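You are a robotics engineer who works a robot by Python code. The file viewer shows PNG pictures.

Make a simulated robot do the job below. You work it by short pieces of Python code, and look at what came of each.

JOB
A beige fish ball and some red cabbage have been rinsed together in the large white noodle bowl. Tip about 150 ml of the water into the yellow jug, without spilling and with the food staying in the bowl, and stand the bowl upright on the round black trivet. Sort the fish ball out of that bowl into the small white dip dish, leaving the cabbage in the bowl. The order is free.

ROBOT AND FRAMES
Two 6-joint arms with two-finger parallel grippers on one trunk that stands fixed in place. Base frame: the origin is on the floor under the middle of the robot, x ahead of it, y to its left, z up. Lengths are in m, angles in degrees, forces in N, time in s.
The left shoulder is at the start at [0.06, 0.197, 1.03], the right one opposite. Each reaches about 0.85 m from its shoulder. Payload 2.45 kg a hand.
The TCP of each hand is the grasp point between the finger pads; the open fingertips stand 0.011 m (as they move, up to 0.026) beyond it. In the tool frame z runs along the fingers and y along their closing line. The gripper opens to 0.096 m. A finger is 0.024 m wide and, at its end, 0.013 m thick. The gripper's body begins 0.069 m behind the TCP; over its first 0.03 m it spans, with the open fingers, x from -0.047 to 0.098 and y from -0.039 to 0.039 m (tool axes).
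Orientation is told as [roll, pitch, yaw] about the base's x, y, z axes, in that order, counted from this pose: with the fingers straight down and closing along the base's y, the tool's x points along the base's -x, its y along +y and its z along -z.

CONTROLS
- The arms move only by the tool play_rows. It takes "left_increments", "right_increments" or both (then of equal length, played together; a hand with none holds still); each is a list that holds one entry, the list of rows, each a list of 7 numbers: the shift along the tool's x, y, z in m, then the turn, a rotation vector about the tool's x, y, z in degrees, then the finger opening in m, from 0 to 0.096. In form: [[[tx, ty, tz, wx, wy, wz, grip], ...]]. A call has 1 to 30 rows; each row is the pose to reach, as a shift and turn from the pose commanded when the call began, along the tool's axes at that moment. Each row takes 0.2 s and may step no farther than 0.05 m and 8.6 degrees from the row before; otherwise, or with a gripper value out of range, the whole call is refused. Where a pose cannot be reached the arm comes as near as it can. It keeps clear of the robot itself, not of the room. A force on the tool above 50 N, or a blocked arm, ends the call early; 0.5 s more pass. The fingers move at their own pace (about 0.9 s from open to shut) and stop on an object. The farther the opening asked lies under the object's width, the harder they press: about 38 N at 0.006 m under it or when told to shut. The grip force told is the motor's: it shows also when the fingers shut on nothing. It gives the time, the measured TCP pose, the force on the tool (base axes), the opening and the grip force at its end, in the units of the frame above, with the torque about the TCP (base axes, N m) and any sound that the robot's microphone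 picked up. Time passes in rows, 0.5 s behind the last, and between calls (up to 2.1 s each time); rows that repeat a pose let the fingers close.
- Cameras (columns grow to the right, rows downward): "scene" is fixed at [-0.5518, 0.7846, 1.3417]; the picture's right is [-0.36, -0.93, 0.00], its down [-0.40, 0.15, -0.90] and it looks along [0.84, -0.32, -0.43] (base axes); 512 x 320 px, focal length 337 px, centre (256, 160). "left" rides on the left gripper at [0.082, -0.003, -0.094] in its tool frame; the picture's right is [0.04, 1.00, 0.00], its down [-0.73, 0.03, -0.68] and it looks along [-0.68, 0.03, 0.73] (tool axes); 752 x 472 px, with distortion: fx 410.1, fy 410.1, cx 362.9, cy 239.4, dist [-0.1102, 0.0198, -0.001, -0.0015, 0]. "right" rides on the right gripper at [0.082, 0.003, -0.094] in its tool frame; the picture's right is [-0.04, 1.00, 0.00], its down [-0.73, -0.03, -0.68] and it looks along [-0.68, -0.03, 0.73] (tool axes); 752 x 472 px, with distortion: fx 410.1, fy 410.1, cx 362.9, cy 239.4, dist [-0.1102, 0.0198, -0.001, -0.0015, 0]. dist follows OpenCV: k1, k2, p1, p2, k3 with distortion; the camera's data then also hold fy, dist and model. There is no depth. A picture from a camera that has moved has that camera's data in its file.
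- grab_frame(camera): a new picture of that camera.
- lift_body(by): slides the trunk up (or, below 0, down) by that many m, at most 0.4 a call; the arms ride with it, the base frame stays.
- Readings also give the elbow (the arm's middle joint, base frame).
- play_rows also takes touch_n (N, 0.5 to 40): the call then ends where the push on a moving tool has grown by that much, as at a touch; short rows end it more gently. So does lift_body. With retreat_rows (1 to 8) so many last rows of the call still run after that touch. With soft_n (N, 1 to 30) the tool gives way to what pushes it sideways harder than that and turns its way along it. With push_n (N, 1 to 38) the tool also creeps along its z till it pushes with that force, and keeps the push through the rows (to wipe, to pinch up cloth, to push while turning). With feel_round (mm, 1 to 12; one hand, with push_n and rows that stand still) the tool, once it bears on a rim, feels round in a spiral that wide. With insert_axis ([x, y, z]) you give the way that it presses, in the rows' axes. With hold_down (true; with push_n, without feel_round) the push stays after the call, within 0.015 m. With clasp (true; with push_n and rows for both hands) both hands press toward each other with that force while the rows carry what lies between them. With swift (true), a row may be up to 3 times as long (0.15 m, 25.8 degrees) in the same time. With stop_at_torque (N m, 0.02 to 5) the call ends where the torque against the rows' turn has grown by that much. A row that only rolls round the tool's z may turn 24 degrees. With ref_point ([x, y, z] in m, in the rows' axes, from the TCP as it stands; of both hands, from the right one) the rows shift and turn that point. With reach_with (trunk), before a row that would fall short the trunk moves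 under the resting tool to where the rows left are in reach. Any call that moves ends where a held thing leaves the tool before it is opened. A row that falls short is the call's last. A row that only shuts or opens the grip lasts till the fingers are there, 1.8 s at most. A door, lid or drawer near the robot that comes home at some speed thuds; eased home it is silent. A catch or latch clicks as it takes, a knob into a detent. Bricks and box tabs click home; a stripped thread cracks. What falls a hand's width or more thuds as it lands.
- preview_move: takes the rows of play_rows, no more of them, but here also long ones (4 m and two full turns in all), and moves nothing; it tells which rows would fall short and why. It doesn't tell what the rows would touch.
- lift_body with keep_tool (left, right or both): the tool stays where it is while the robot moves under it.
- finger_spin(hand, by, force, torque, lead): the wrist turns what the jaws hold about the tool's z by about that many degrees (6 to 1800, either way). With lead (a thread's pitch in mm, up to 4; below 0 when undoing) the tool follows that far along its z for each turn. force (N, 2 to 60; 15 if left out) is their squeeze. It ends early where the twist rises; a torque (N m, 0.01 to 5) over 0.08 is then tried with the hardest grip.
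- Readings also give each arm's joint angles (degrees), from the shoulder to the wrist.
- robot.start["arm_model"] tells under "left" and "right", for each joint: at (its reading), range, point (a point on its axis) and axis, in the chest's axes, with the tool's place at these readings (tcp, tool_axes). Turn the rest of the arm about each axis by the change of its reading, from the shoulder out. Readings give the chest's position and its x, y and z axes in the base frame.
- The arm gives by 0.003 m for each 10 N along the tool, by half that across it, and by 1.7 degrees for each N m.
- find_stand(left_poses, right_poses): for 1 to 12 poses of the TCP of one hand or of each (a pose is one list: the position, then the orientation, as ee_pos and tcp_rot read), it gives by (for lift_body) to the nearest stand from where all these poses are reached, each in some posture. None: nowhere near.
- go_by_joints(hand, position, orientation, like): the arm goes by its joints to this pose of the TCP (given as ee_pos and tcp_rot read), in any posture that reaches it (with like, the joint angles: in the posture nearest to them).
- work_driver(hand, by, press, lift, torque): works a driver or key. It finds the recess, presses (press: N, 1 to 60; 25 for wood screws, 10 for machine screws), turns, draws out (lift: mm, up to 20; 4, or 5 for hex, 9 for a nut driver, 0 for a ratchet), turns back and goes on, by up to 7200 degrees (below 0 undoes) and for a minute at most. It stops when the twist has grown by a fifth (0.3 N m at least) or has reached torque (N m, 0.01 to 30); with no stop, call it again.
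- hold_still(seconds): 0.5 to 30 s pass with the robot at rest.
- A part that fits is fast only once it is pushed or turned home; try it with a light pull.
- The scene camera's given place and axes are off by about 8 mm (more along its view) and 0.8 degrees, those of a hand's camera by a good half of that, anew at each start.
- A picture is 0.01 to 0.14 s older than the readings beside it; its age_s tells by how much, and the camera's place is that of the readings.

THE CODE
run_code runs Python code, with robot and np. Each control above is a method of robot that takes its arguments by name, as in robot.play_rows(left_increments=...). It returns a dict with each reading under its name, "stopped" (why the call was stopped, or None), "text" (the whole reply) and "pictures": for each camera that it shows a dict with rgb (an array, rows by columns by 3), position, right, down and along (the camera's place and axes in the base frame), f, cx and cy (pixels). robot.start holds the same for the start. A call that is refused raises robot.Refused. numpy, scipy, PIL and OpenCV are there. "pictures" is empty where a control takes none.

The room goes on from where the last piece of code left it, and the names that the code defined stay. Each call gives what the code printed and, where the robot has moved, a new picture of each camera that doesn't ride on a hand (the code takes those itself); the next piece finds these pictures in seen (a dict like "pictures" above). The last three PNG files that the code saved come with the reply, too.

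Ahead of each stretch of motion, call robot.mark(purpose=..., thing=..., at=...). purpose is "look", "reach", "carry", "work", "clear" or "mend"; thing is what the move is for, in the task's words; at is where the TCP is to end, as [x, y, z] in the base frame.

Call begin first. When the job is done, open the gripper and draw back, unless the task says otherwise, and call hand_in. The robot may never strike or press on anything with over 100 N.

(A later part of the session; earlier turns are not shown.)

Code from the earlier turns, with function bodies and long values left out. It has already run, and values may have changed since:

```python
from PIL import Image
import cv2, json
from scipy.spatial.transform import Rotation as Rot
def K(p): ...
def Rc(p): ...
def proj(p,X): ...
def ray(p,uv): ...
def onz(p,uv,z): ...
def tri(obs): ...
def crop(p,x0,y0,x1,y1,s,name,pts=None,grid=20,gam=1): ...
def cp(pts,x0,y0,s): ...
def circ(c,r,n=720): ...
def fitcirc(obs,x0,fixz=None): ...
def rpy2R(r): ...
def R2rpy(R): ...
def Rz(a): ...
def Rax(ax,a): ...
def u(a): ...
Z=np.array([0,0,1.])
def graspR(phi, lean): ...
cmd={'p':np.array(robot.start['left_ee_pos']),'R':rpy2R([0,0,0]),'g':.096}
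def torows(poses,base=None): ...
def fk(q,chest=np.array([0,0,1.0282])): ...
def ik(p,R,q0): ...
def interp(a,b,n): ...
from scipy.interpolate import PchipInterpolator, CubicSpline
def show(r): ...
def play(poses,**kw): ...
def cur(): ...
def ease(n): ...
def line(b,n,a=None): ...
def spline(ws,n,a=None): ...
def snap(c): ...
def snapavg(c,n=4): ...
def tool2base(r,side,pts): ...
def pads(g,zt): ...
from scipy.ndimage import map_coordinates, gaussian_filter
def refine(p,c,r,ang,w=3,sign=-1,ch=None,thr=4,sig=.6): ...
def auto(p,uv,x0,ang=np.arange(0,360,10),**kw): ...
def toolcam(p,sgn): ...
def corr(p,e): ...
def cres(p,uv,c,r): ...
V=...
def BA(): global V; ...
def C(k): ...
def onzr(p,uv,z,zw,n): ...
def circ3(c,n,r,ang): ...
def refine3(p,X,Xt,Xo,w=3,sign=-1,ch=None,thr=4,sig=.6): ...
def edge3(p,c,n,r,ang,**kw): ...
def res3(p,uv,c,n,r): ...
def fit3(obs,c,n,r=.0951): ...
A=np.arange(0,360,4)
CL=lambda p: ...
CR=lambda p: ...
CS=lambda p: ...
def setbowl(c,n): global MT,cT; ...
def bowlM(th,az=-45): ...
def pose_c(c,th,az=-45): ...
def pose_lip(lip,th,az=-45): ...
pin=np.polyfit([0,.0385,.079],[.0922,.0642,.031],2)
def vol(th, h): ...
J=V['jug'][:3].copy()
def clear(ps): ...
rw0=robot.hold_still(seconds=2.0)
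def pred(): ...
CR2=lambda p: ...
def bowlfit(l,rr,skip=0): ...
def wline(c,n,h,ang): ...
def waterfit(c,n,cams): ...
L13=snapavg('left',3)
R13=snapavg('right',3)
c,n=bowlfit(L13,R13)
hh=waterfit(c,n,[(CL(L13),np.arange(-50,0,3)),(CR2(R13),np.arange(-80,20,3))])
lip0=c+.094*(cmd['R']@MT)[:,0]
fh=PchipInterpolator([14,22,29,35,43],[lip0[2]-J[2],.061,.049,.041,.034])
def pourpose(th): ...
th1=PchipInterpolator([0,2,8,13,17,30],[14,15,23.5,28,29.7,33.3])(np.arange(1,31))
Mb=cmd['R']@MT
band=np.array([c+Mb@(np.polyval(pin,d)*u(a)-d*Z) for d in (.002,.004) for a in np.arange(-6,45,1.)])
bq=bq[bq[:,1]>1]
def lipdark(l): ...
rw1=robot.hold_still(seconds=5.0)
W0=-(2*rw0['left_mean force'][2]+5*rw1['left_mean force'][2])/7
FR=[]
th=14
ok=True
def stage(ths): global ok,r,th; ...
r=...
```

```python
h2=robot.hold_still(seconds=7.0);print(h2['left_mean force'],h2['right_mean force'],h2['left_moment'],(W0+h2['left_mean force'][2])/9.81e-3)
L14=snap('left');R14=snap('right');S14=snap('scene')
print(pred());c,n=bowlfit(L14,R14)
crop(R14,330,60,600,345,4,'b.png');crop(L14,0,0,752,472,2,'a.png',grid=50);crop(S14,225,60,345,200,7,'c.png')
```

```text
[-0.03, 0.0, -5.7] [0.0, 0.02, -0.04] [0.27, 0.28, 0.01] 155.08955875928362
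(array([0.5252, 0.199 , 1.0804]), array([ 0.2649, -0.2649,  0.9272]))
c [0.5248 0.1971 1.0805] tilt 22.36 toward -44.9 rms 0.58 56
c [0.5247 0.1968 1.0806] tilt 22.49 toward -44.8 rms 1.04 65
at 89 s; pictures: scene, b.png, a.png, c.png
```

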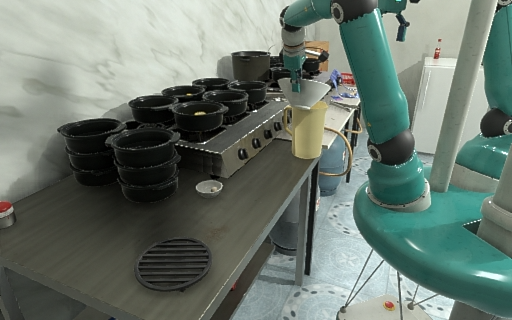

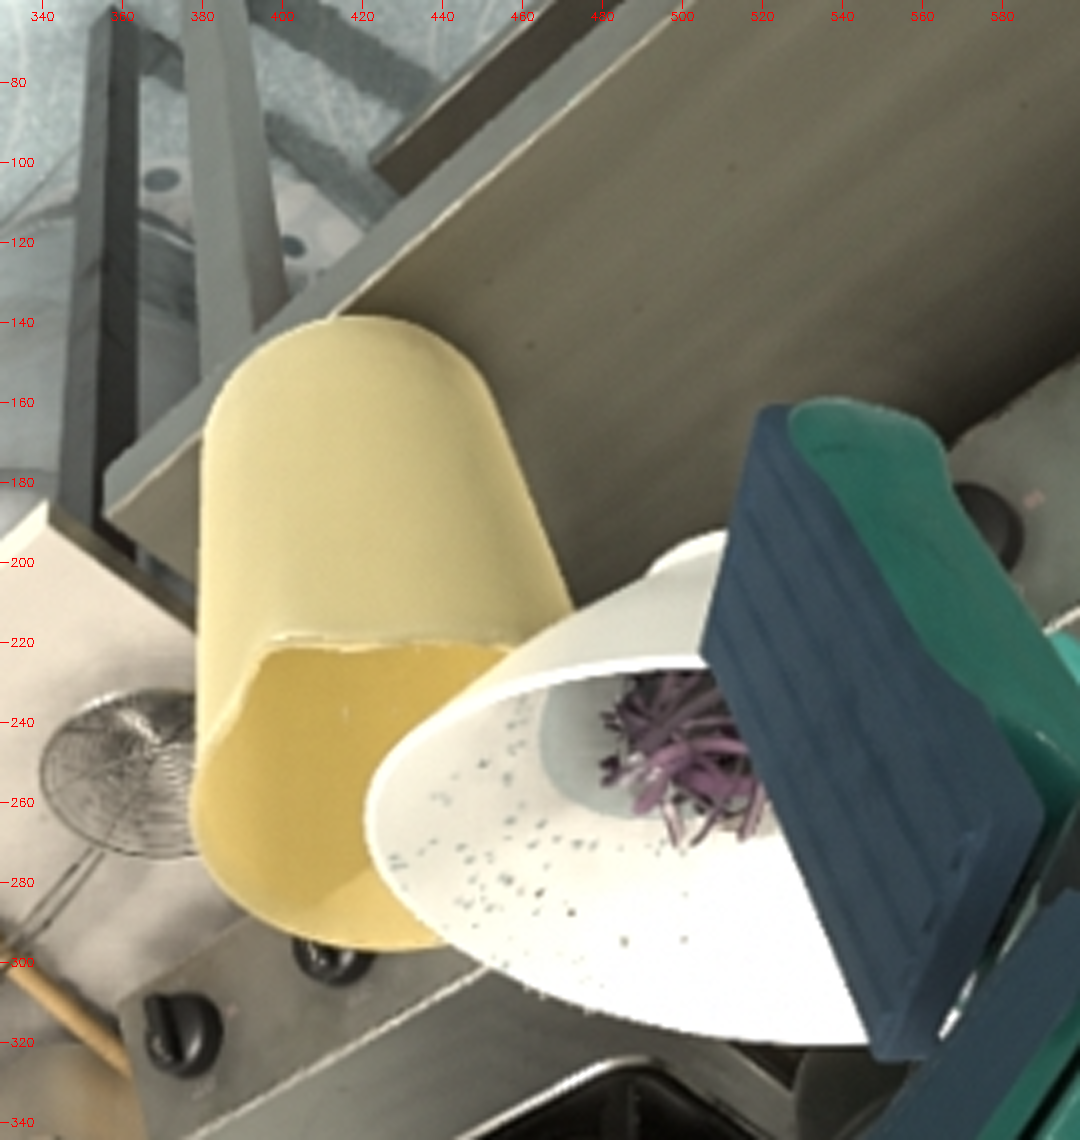

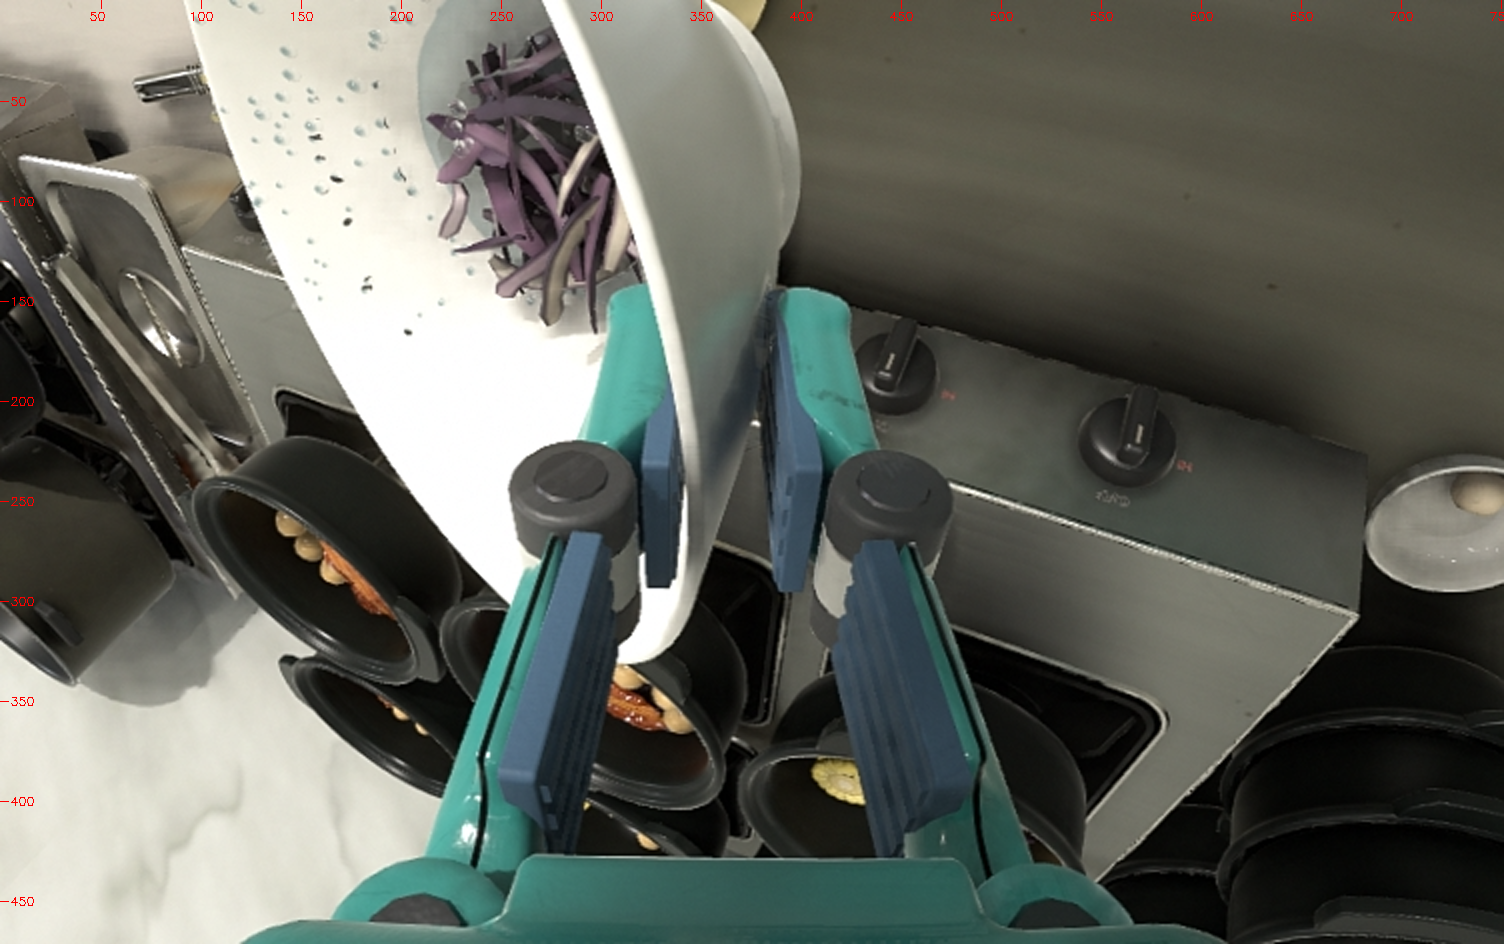

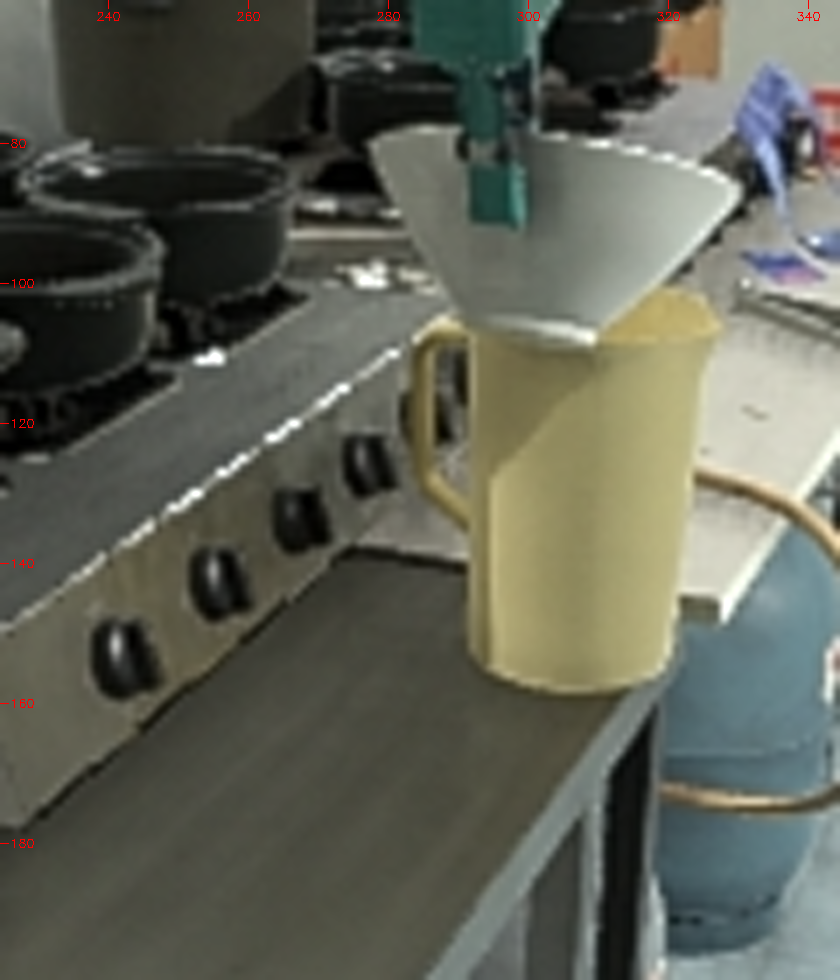

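```python
thn=np.degrees(np.arccos(n[2]))
for p,uv in ((CL(L14),cp([(437,0),(422,35),(417,90),(425,150)],0,0,2)),(CR2(R14),cp([(548,690),(539,735),(560,785),(610,815)],330,60,4))):
    hs=np.arange(-.075,-.045,.0002);e=[np.linalg.norm(uv[:,None]-proj(p,wline(c,n,h,np.arange(-130,30,1.)))[None],axis=2).min(1).mean() for h in hs];h=hs[np.argmin(e)];print(h,min(e),vol(thn,h))
setbowl(c,n)
T=np.array([.1063,.7424,0]);AZ=15
ws=[pose_c(c+.04*u(135)+.008*Z,13),pose_c(np.array([.42,.31,1.08]),2,-38),pose_c(np.array([.25,.53,1.02]),0,-10),pose_c(T+[.02,-.03,.935],0,AZ-3),pose_c(T+[0,0,.895],0,AZ)]
carry=spline(ws,30);print([round(float(clear(p)),3) for p in carry[:10]])
cc=np.array([p+R@cT for p,R,g in [cur()]*2+carry+carry[-1:]]);print('acc',np.abs(np.diff(cc,2,axis=0)).max(0)/.04)
q=r['left_joint angles']
for i,s in enumerate(carry):
    q,e=ik(s[0],s[1],q)
    if i%3==2:print(i,q.round(0),cc[i+2],np.degrees(np.arccos((s[1]@MT)[2,2].clip(-1,1))).round(1))
print(robot.preview_move(left_increments=[torows(carry)])['text'])
e=pose_c(T+[0,0,.875],0,AZ);back=np.sin(np.radians(38))*u(AZ+180)+np.cos(np.radians(38))*Z
print(robot.preview_move(left_increments=[torows(carry[2::3]+[e,(e[0]+.06*back,e[1],.04),(e[0]+.07*back+.1*Z,e[1],.06)])])['text'])
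```

```text
-0.06139999999999961 1.3525640527297331 71.33895646080374
-0.06319999999999966 0.7852444812470973 59.201429300371956
[0.019, 0.022, 0.026, 0.032, 0.041, 0.052, 0.066, 0.083, 0.103, 0.124]
acc [0.0676 0.0905 0.0886]
2 [  7.  -1.   0. 105.   2.  56.  32.] [0.516  0.2057 1.0842] 18.9
5 [ 19.  -7.   0. 112.  17.  53.  13.] [0.4867 0.2348 1.0891] 11.0
8 [ 41. -13.   0. 121.  34.  56. -13.] [0.4367 0.2904 1.0843] 3.1
11 [ 65. -14.   0. 124.  43.  65. -32.] [0.3746 0.3653 1.0664] 0.8
14 [ 89.  -9.   0. 121.  47.  72. -44.] [0.3058 0.4541 1.0435] 0.3
17 [103.   2.   0. 113.  51.  74. -49.] [0.2389 0.5457 1.0146] 0.1
20 [110.  13.   0. 102.  55.  74. -48.] [0.1791 0.6339 0.9813] 0.1
23 [113.  23.   0.  92.  58.  72. -45.] [0.1356 0.6987 0.9456] 0.0
26 [114.  30.   0.  86.  60.  70. -44.] [0.1129 0.7323 0.9108] 0.0
29 [114.  33.   0.  83.  61.  69. -44.] [0.1063 0.7424 0.895 ] 0.0
every row is in reach
every row is in reach
at 91 s; pictures: scene
```

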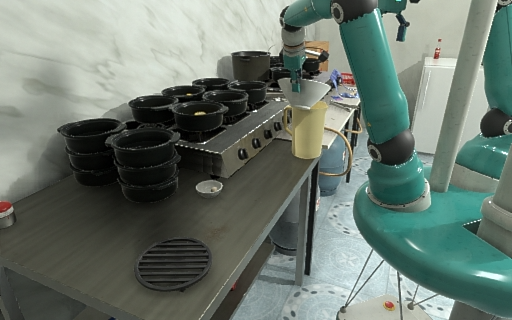

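```python
robot.mark(purpose='carry',thing='large white noodle bowl',at=list(map(float,pose_c(T+[0,0,.878],0,AZ)[0])))
r=play(carry);show(r)
L15=snap('left');S15=snapavg('scene',3)
c,n=pred();print(c,n)
for it in range(2):
    e1=edge3(CL(L15),c,n,.0951,np.r_[np.arange(-50,22,4),np.arange(85,185,8)]+60,w=5,thr=10);e2=edge3(CS(S15),c,n,.0951,np.arange(-50,130,6),w=3,thr=10)
    c,n=fit3([(CL(L15),e1),(CS(S15),e2)],c,n)
tv=circ(V['triv'][:3],V['triv'][3],90)
crop(L15,0,0,752,472,2,'a.png',grid=50,pts=proj(CL(L15),np.r_[circ3(c,n,.0951,A),tv]));crop(S15,100,160,260,310,7,'c.png',pts=proj(CS(S15),np.r_[circ3(c,n,.0951,A),tv]))
```

```text
{'stopped': None, 'clock': 97.5, 'left_ee_pos': [0.0202, 0.7173, 0.8835], 'left_tcp_rot': [-46.8, -2.0, 105.4], 'left_ft_force': [-0.2, 0.4, -5.2], 'left_moment': [-0.12, 0.47, -0.03], 'left_opening': 0.0123, 'left_finger_force': 37.8, 'left_joint angles': [113.8, 32.6, 0.0, 83.6, 60.7, 69.1, -44.3], 'chest position': [-0.0002, 0.0002, 1.0275]}
[0.1063 0.7424 0.895 ] [0. 0. 1.]
c [0.104  0.7394 0.8961] tilt 0.37 toward 92.5 rms 1.27 57
c [0.1037 0.7396 0.896 ] tilt 0.48 toward 103.0 rms 0.22 56
at 97 s; pictures: scene, a.png, c.png
```

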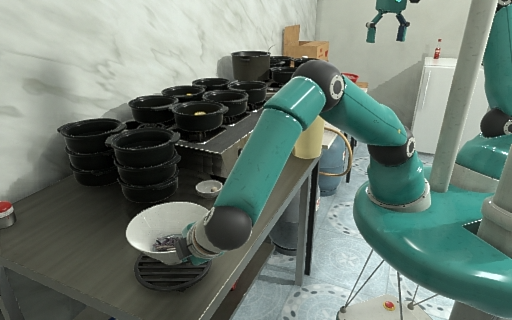

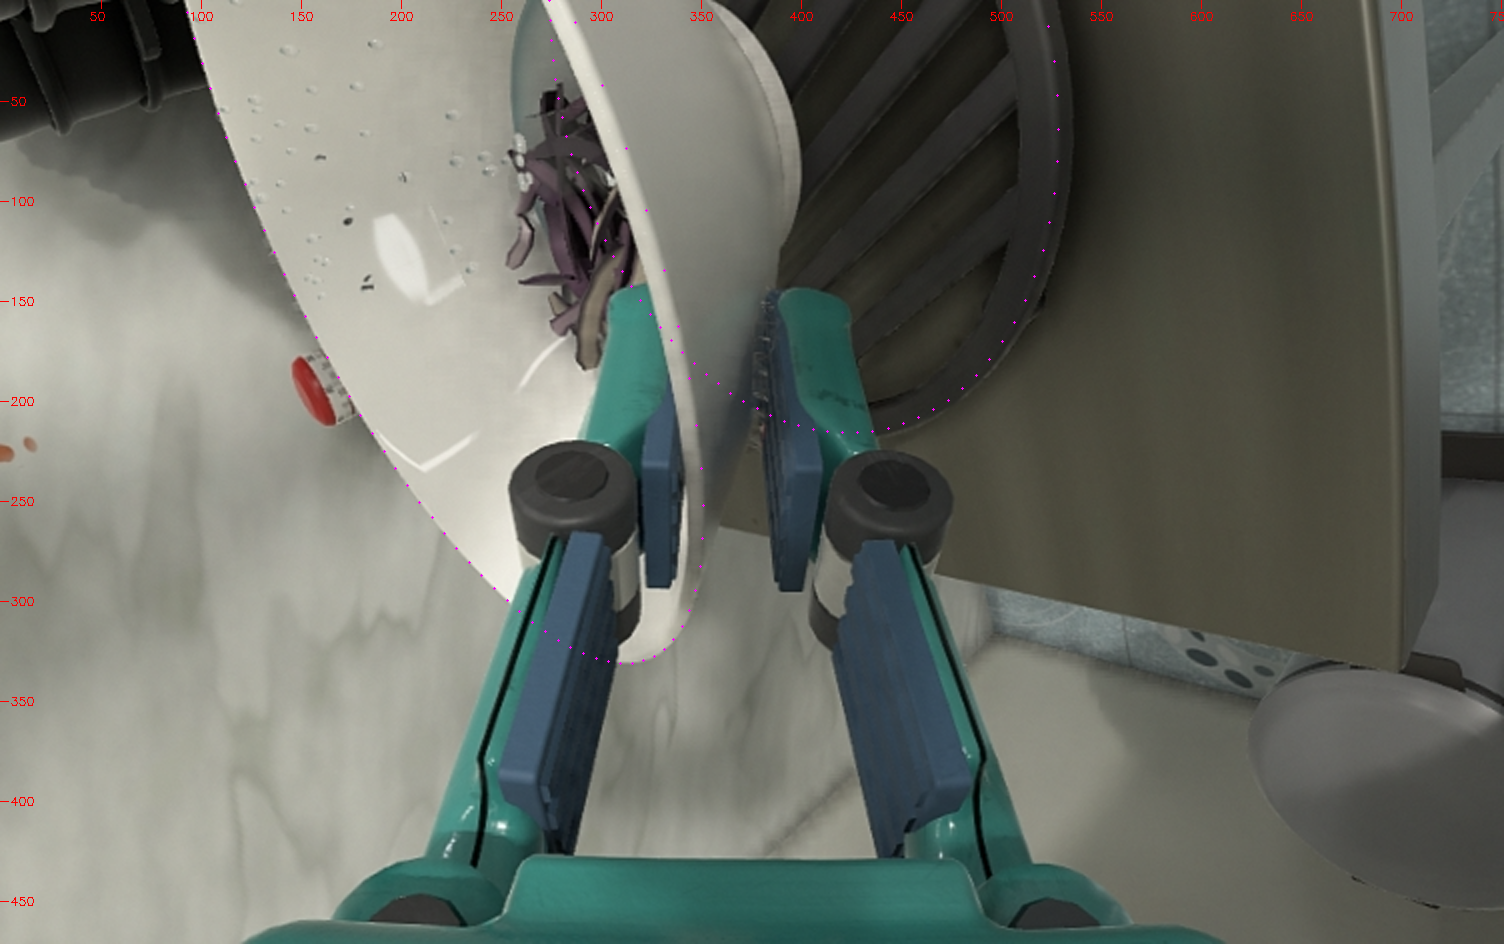

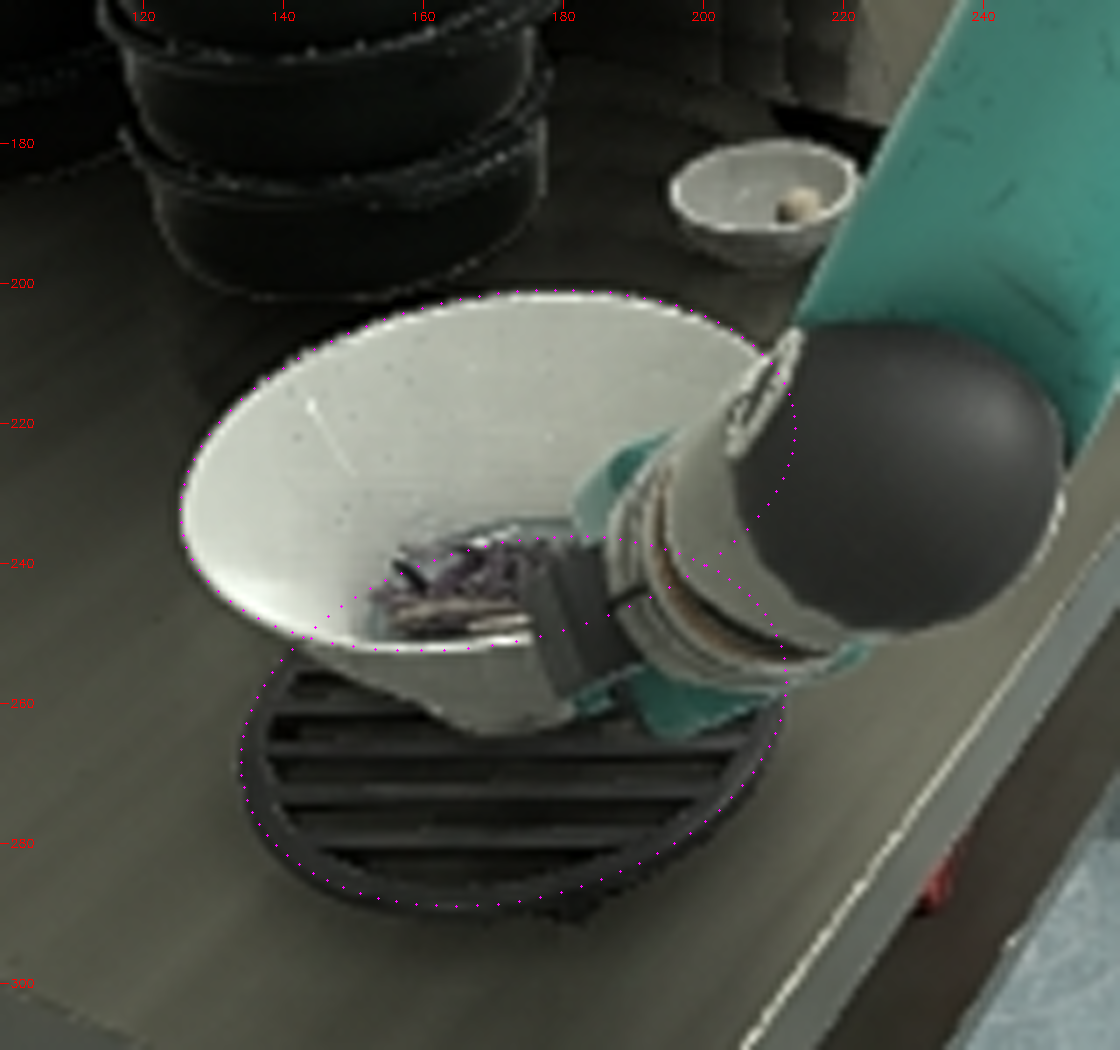

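```python
tp=cmd['p']+[.001,.002,-.023]
robot.mark(purpose='carry',thing='large white noodle bowl',at=list(map(float,tp)))
r=play(line((tp,cmd['R'],0.),12),touch_n=4);show(r)
L16=snap('left');S16=snap('scene')
c,n=pred();print(c,n)
for it in range(2):
    e1=edge3(CL(L16),c,n,.0951,np.r_[np.arange(-50,22,4),np.arange(85,185,8)]+60,w=8,thr=10);e2=edge3(CS(S16),c,n,.0951,np.arange(-50,130,6),w=3,thr=10)
    c,n=fit3([(CL(L16),e1),(CS(S16),e2)],c,n)
crop(L16,0,0,752,472,2,'a.png',grid=50,pts=proj(CL(L16),circ3(c,n,.0951,A)),gam=.7);crop(S16,100,160,260,310,7,'c.png',gam=.7)
```

```text
{'stopped': "stopped in row 10 (left hand): the force on the tool changed by as much as was asked; the commanded pose now lies on the row's line, as far along as the tool got", 'clock': 100.0, 'left_ee_pos': [0.0186, 0.7192, 0.8676], 'left_tcp_rot': [-47.1, -2.0, 105.3], 'left_ft_force': [0.7, -0.6, -3.0], 'left_moment': [-0.02, 0.33, -0.01], 'left_opening': 0.0123, 'left_finger_force': 38.2, 'left_joint angles': [113.6, 34.9, 0.0, 83.0, 61.5, 68.3, -45.9], 'chest position': [-0.0002, -0.0, 1.0275]}
[0.1061 0.7435 0.8781] [-0.0029 -0.0005  1.    ]
c [0.1051 0.7411 0.8803] tilt 0.35 toward 151.4 rms 1.09 58
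c [0.1053 0.7411 0.8803] tilt 0.33 toward 154.9 rms 1.44 58
at 100 s; pictures: scene, a.png, c.png
```

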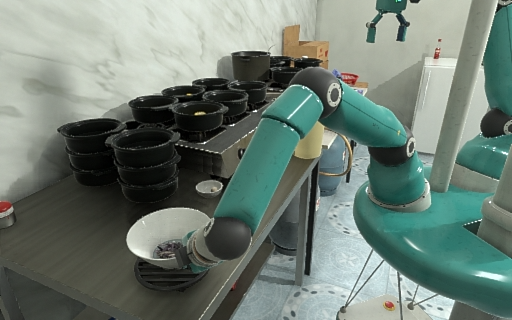

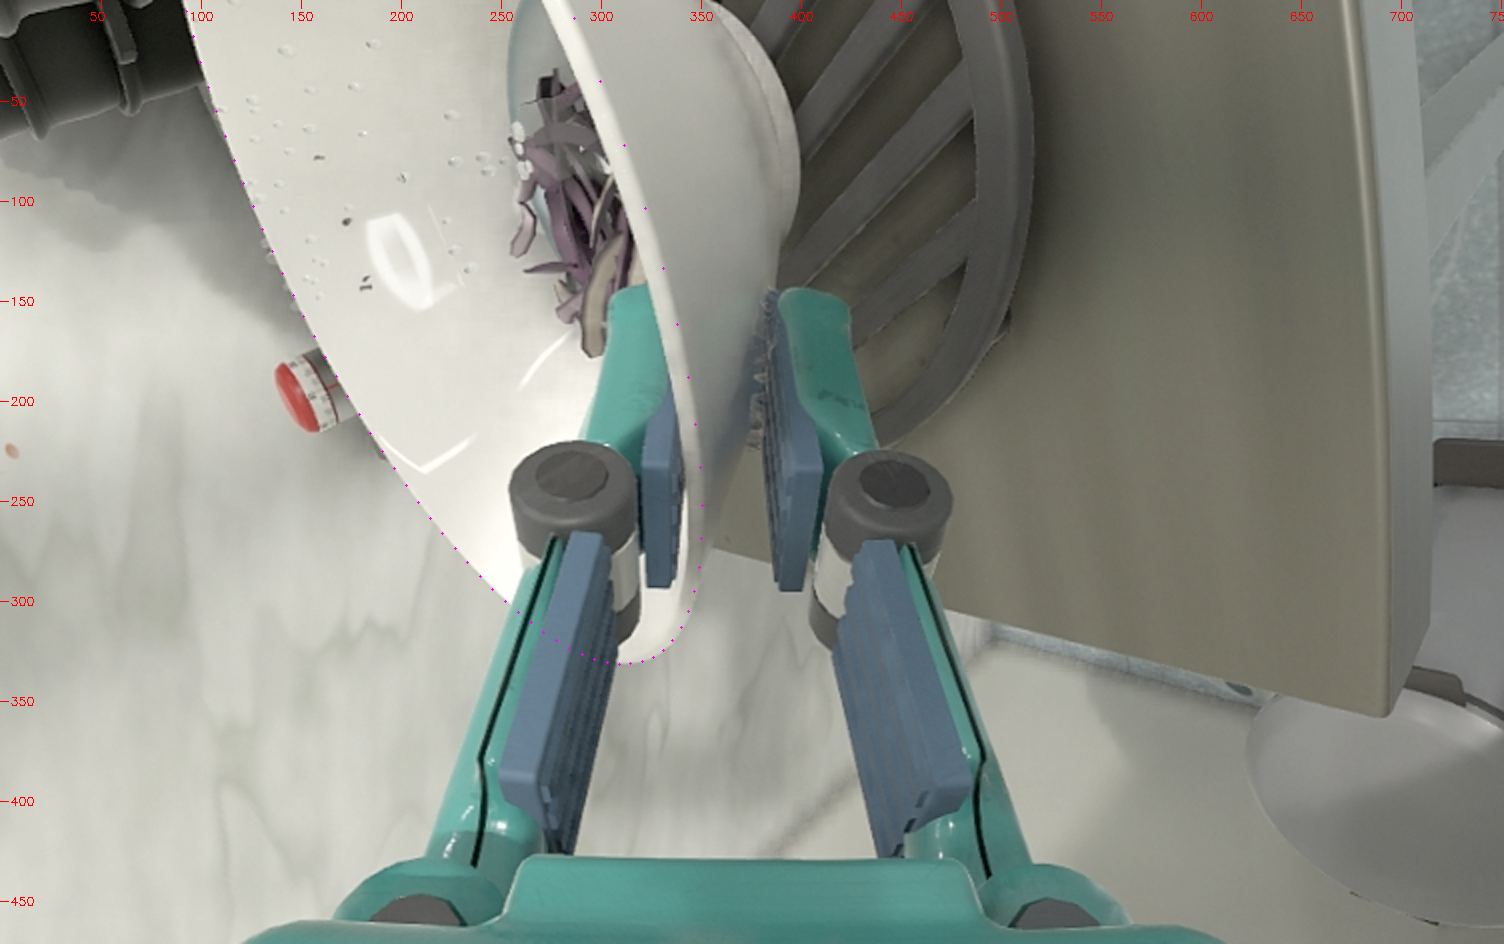

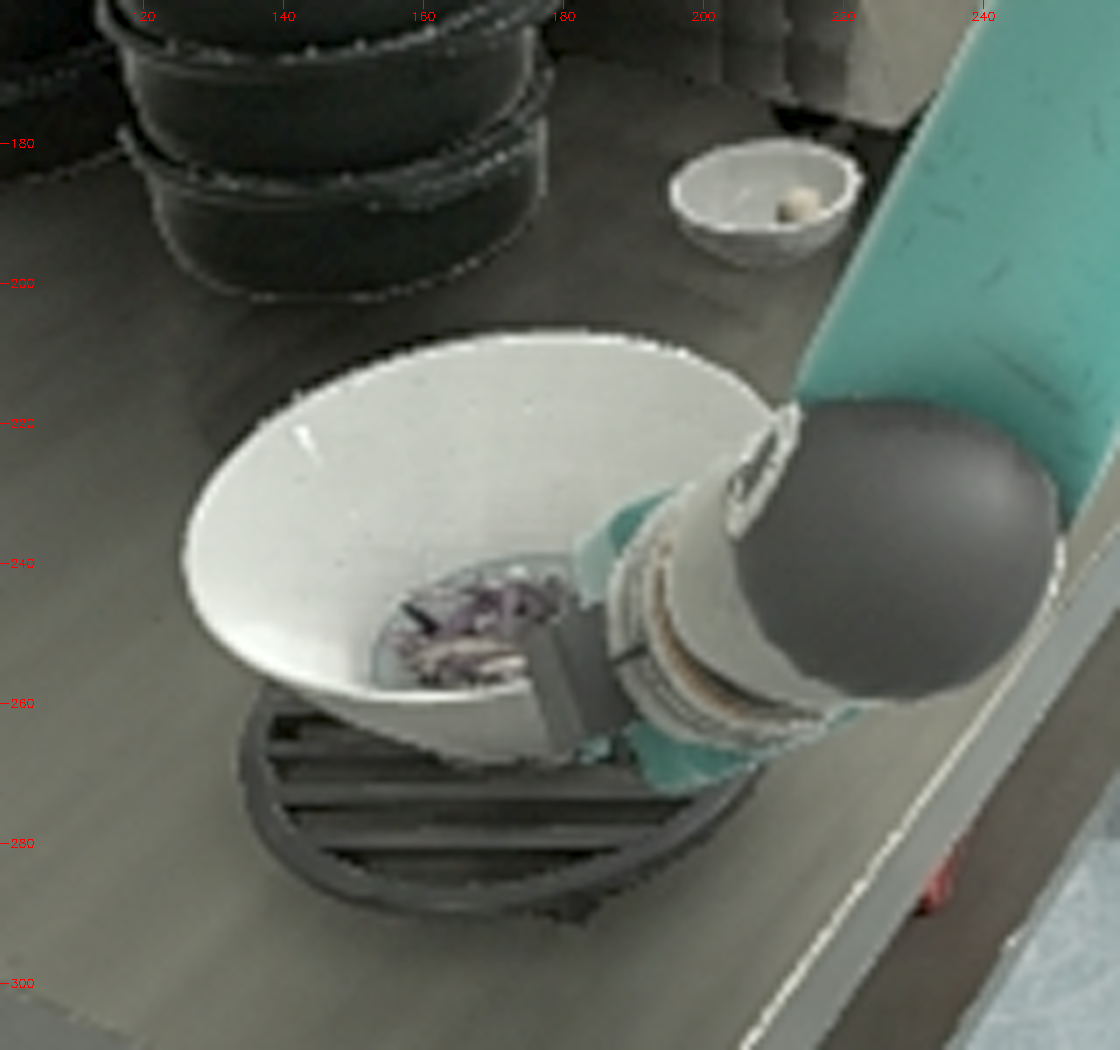

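```python
p0=cmd['p']+[0,0,-.0007];Rr=cmd['R'].copy();pe=p0+.075*back+.07*Z+np.array([0,-.02,0])
robot.mark(purpose='clear',thing='large white noodle bowl',at=list(map(float,pe)))
ps=[(p0,Rr,.02),(p0,Rr,.04)]+spline([(p0+.055*back,Rr,.045),(pe,Rr,.08)],12,a=(p0,Rr,.04))
r=play(ps);print(r['text'])
L17=snap('left');S17=snapavg('scene',3);R17=snap('right')
crop(L17,0,0,752,472,2,'a.png',grid=0,gam=.8);crop(S17,100,90,350,310,5,'c.png',gam=.8,grid=0);crop(R17,300,0,752,320,3,'b.png',grid=0)
c,n=fit3([(CS(S17),edge3(CS(S17),c,Z,.0951,np.arange(0,360,6),w=3,thr=10))],c,Z)
```

```text
clock: 103.8
left_ee_pos: [-0.0261, 0.6855, 0.9965]
left_tcp_rot: [-46.9, -2.4, 105.5]
left_ft_force: [0.2, 0.0, 0.8]
left_moment: [-0.01, 0.03, -0.02]
left_opening: 0.0787
left_finger_force: 0.0
left_joint angles: [122.8, 21.8, 0.0, 82.5, 56.4, 82.2, -38.5]
left_elbow: [-0.0276, 0.4213, 1.2643]
right_ee_pos: [0.2981, 0.0554, 1.2521]
right_tcp_rot: [0.1, 0.1, 0.0]
right_ft_force: [-1.5, -0.2, -0.5]
right_moment: [0.02, -0.01, -0.03]
right_opening: 0.0961
right_finger_force: 0.1
right_joint angles: [-58.5, 24.8, 0.0, 63.9, -10.9, 108.3, 56.6]
right_elbow: [0.1494, -0.157, 1.3511]
left joints allow a turn about the tool's z of: [130.0, -210.0]
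trunk travel left (down, up): [-0.505, 0.085]
chest position: [-0.0002, -0.0002, 1.0275]
chest axes: [[1.0, 0.0, -0.0001], [0.0, 1.0, -0.0001], [0.0001, 0.0001, 1.0]]
c [0.1038 0.7404 0.8783] tilt 0.39 toward -125.2 rms 0.76 56
at 104 s; pictures: scene, a.png, c.png, b.png
```

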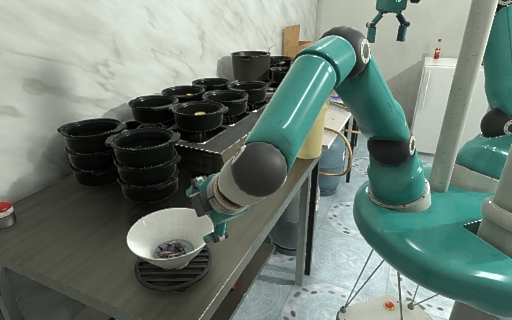

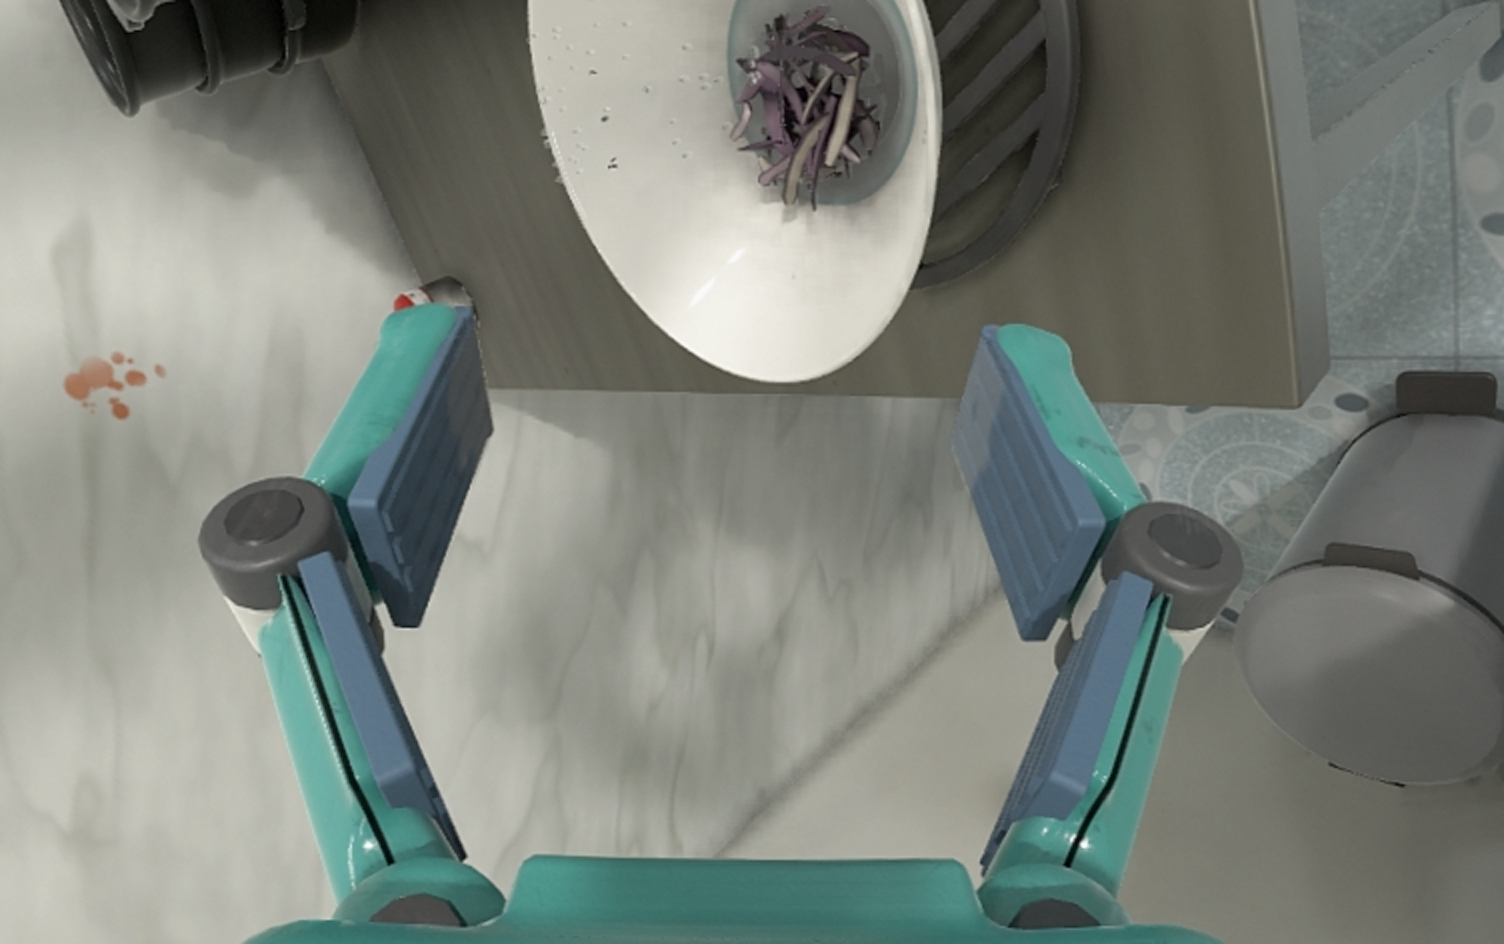

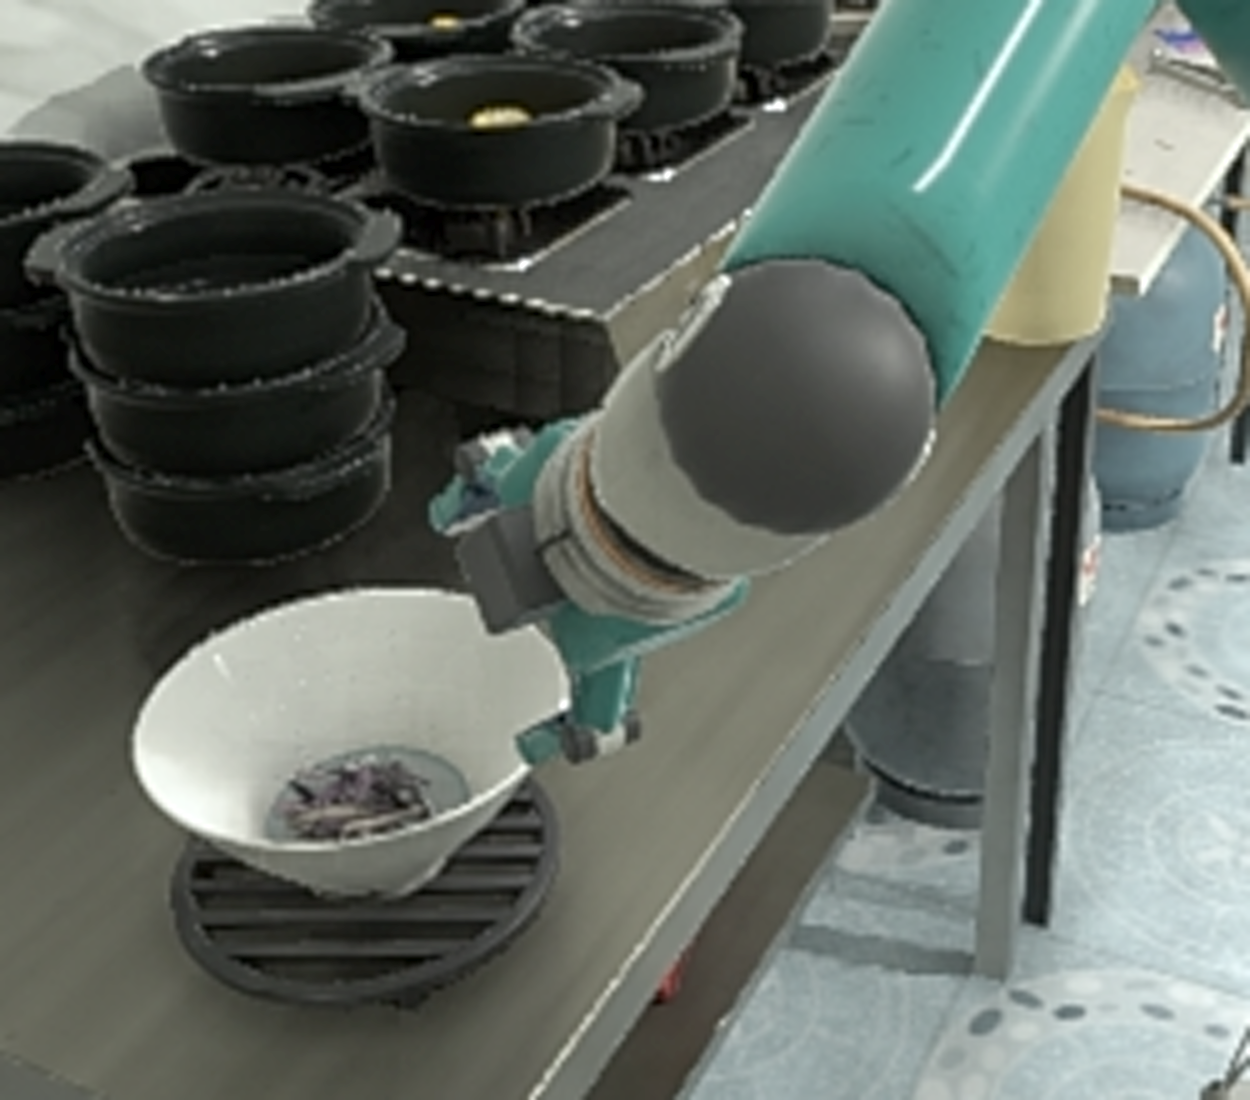

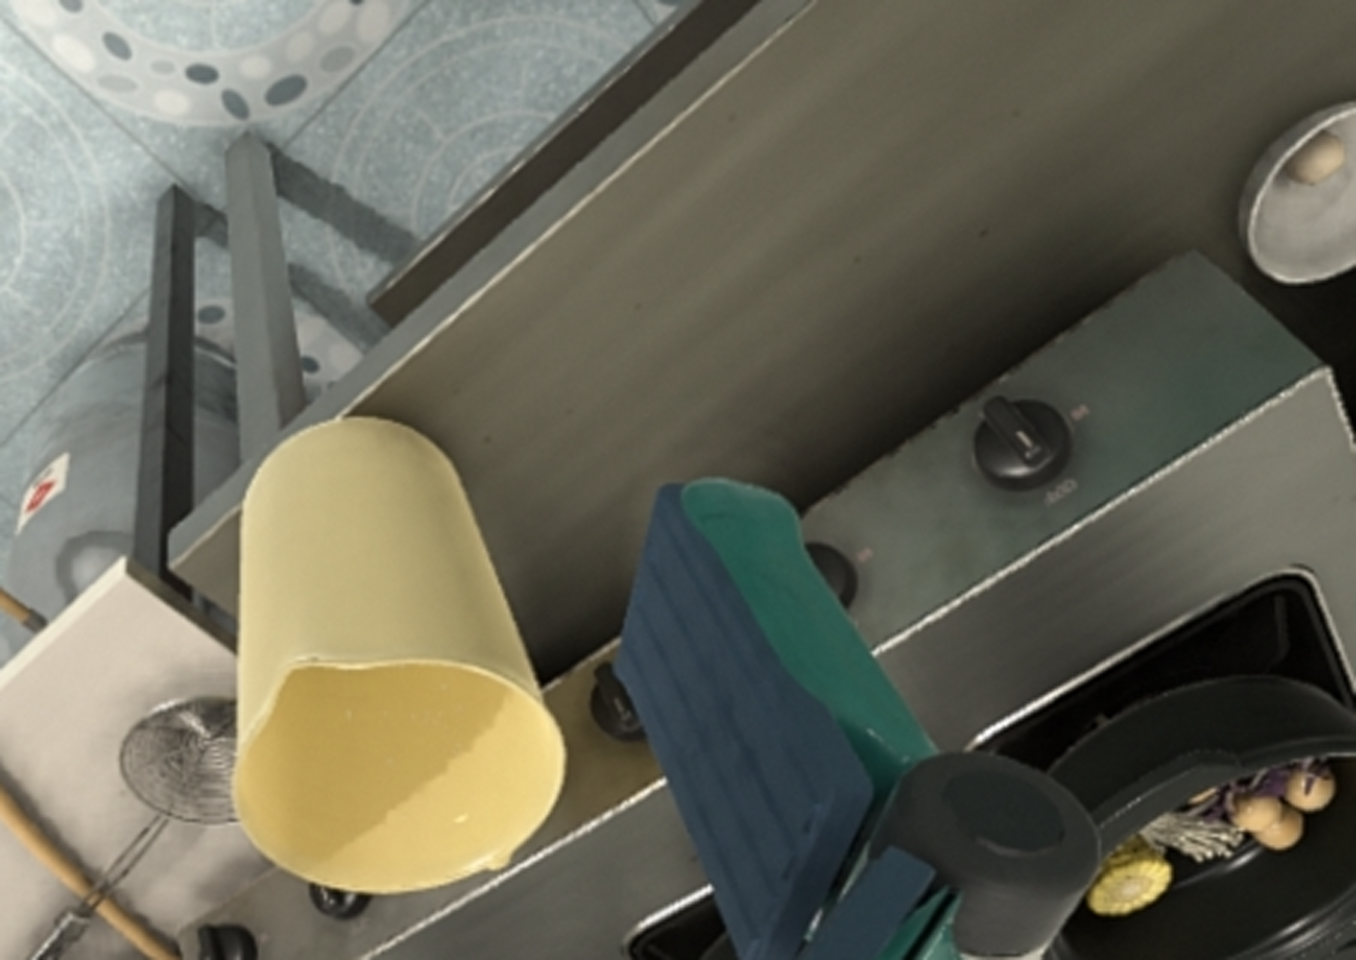

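Request:
hand_in()

```text
Handed in.
```

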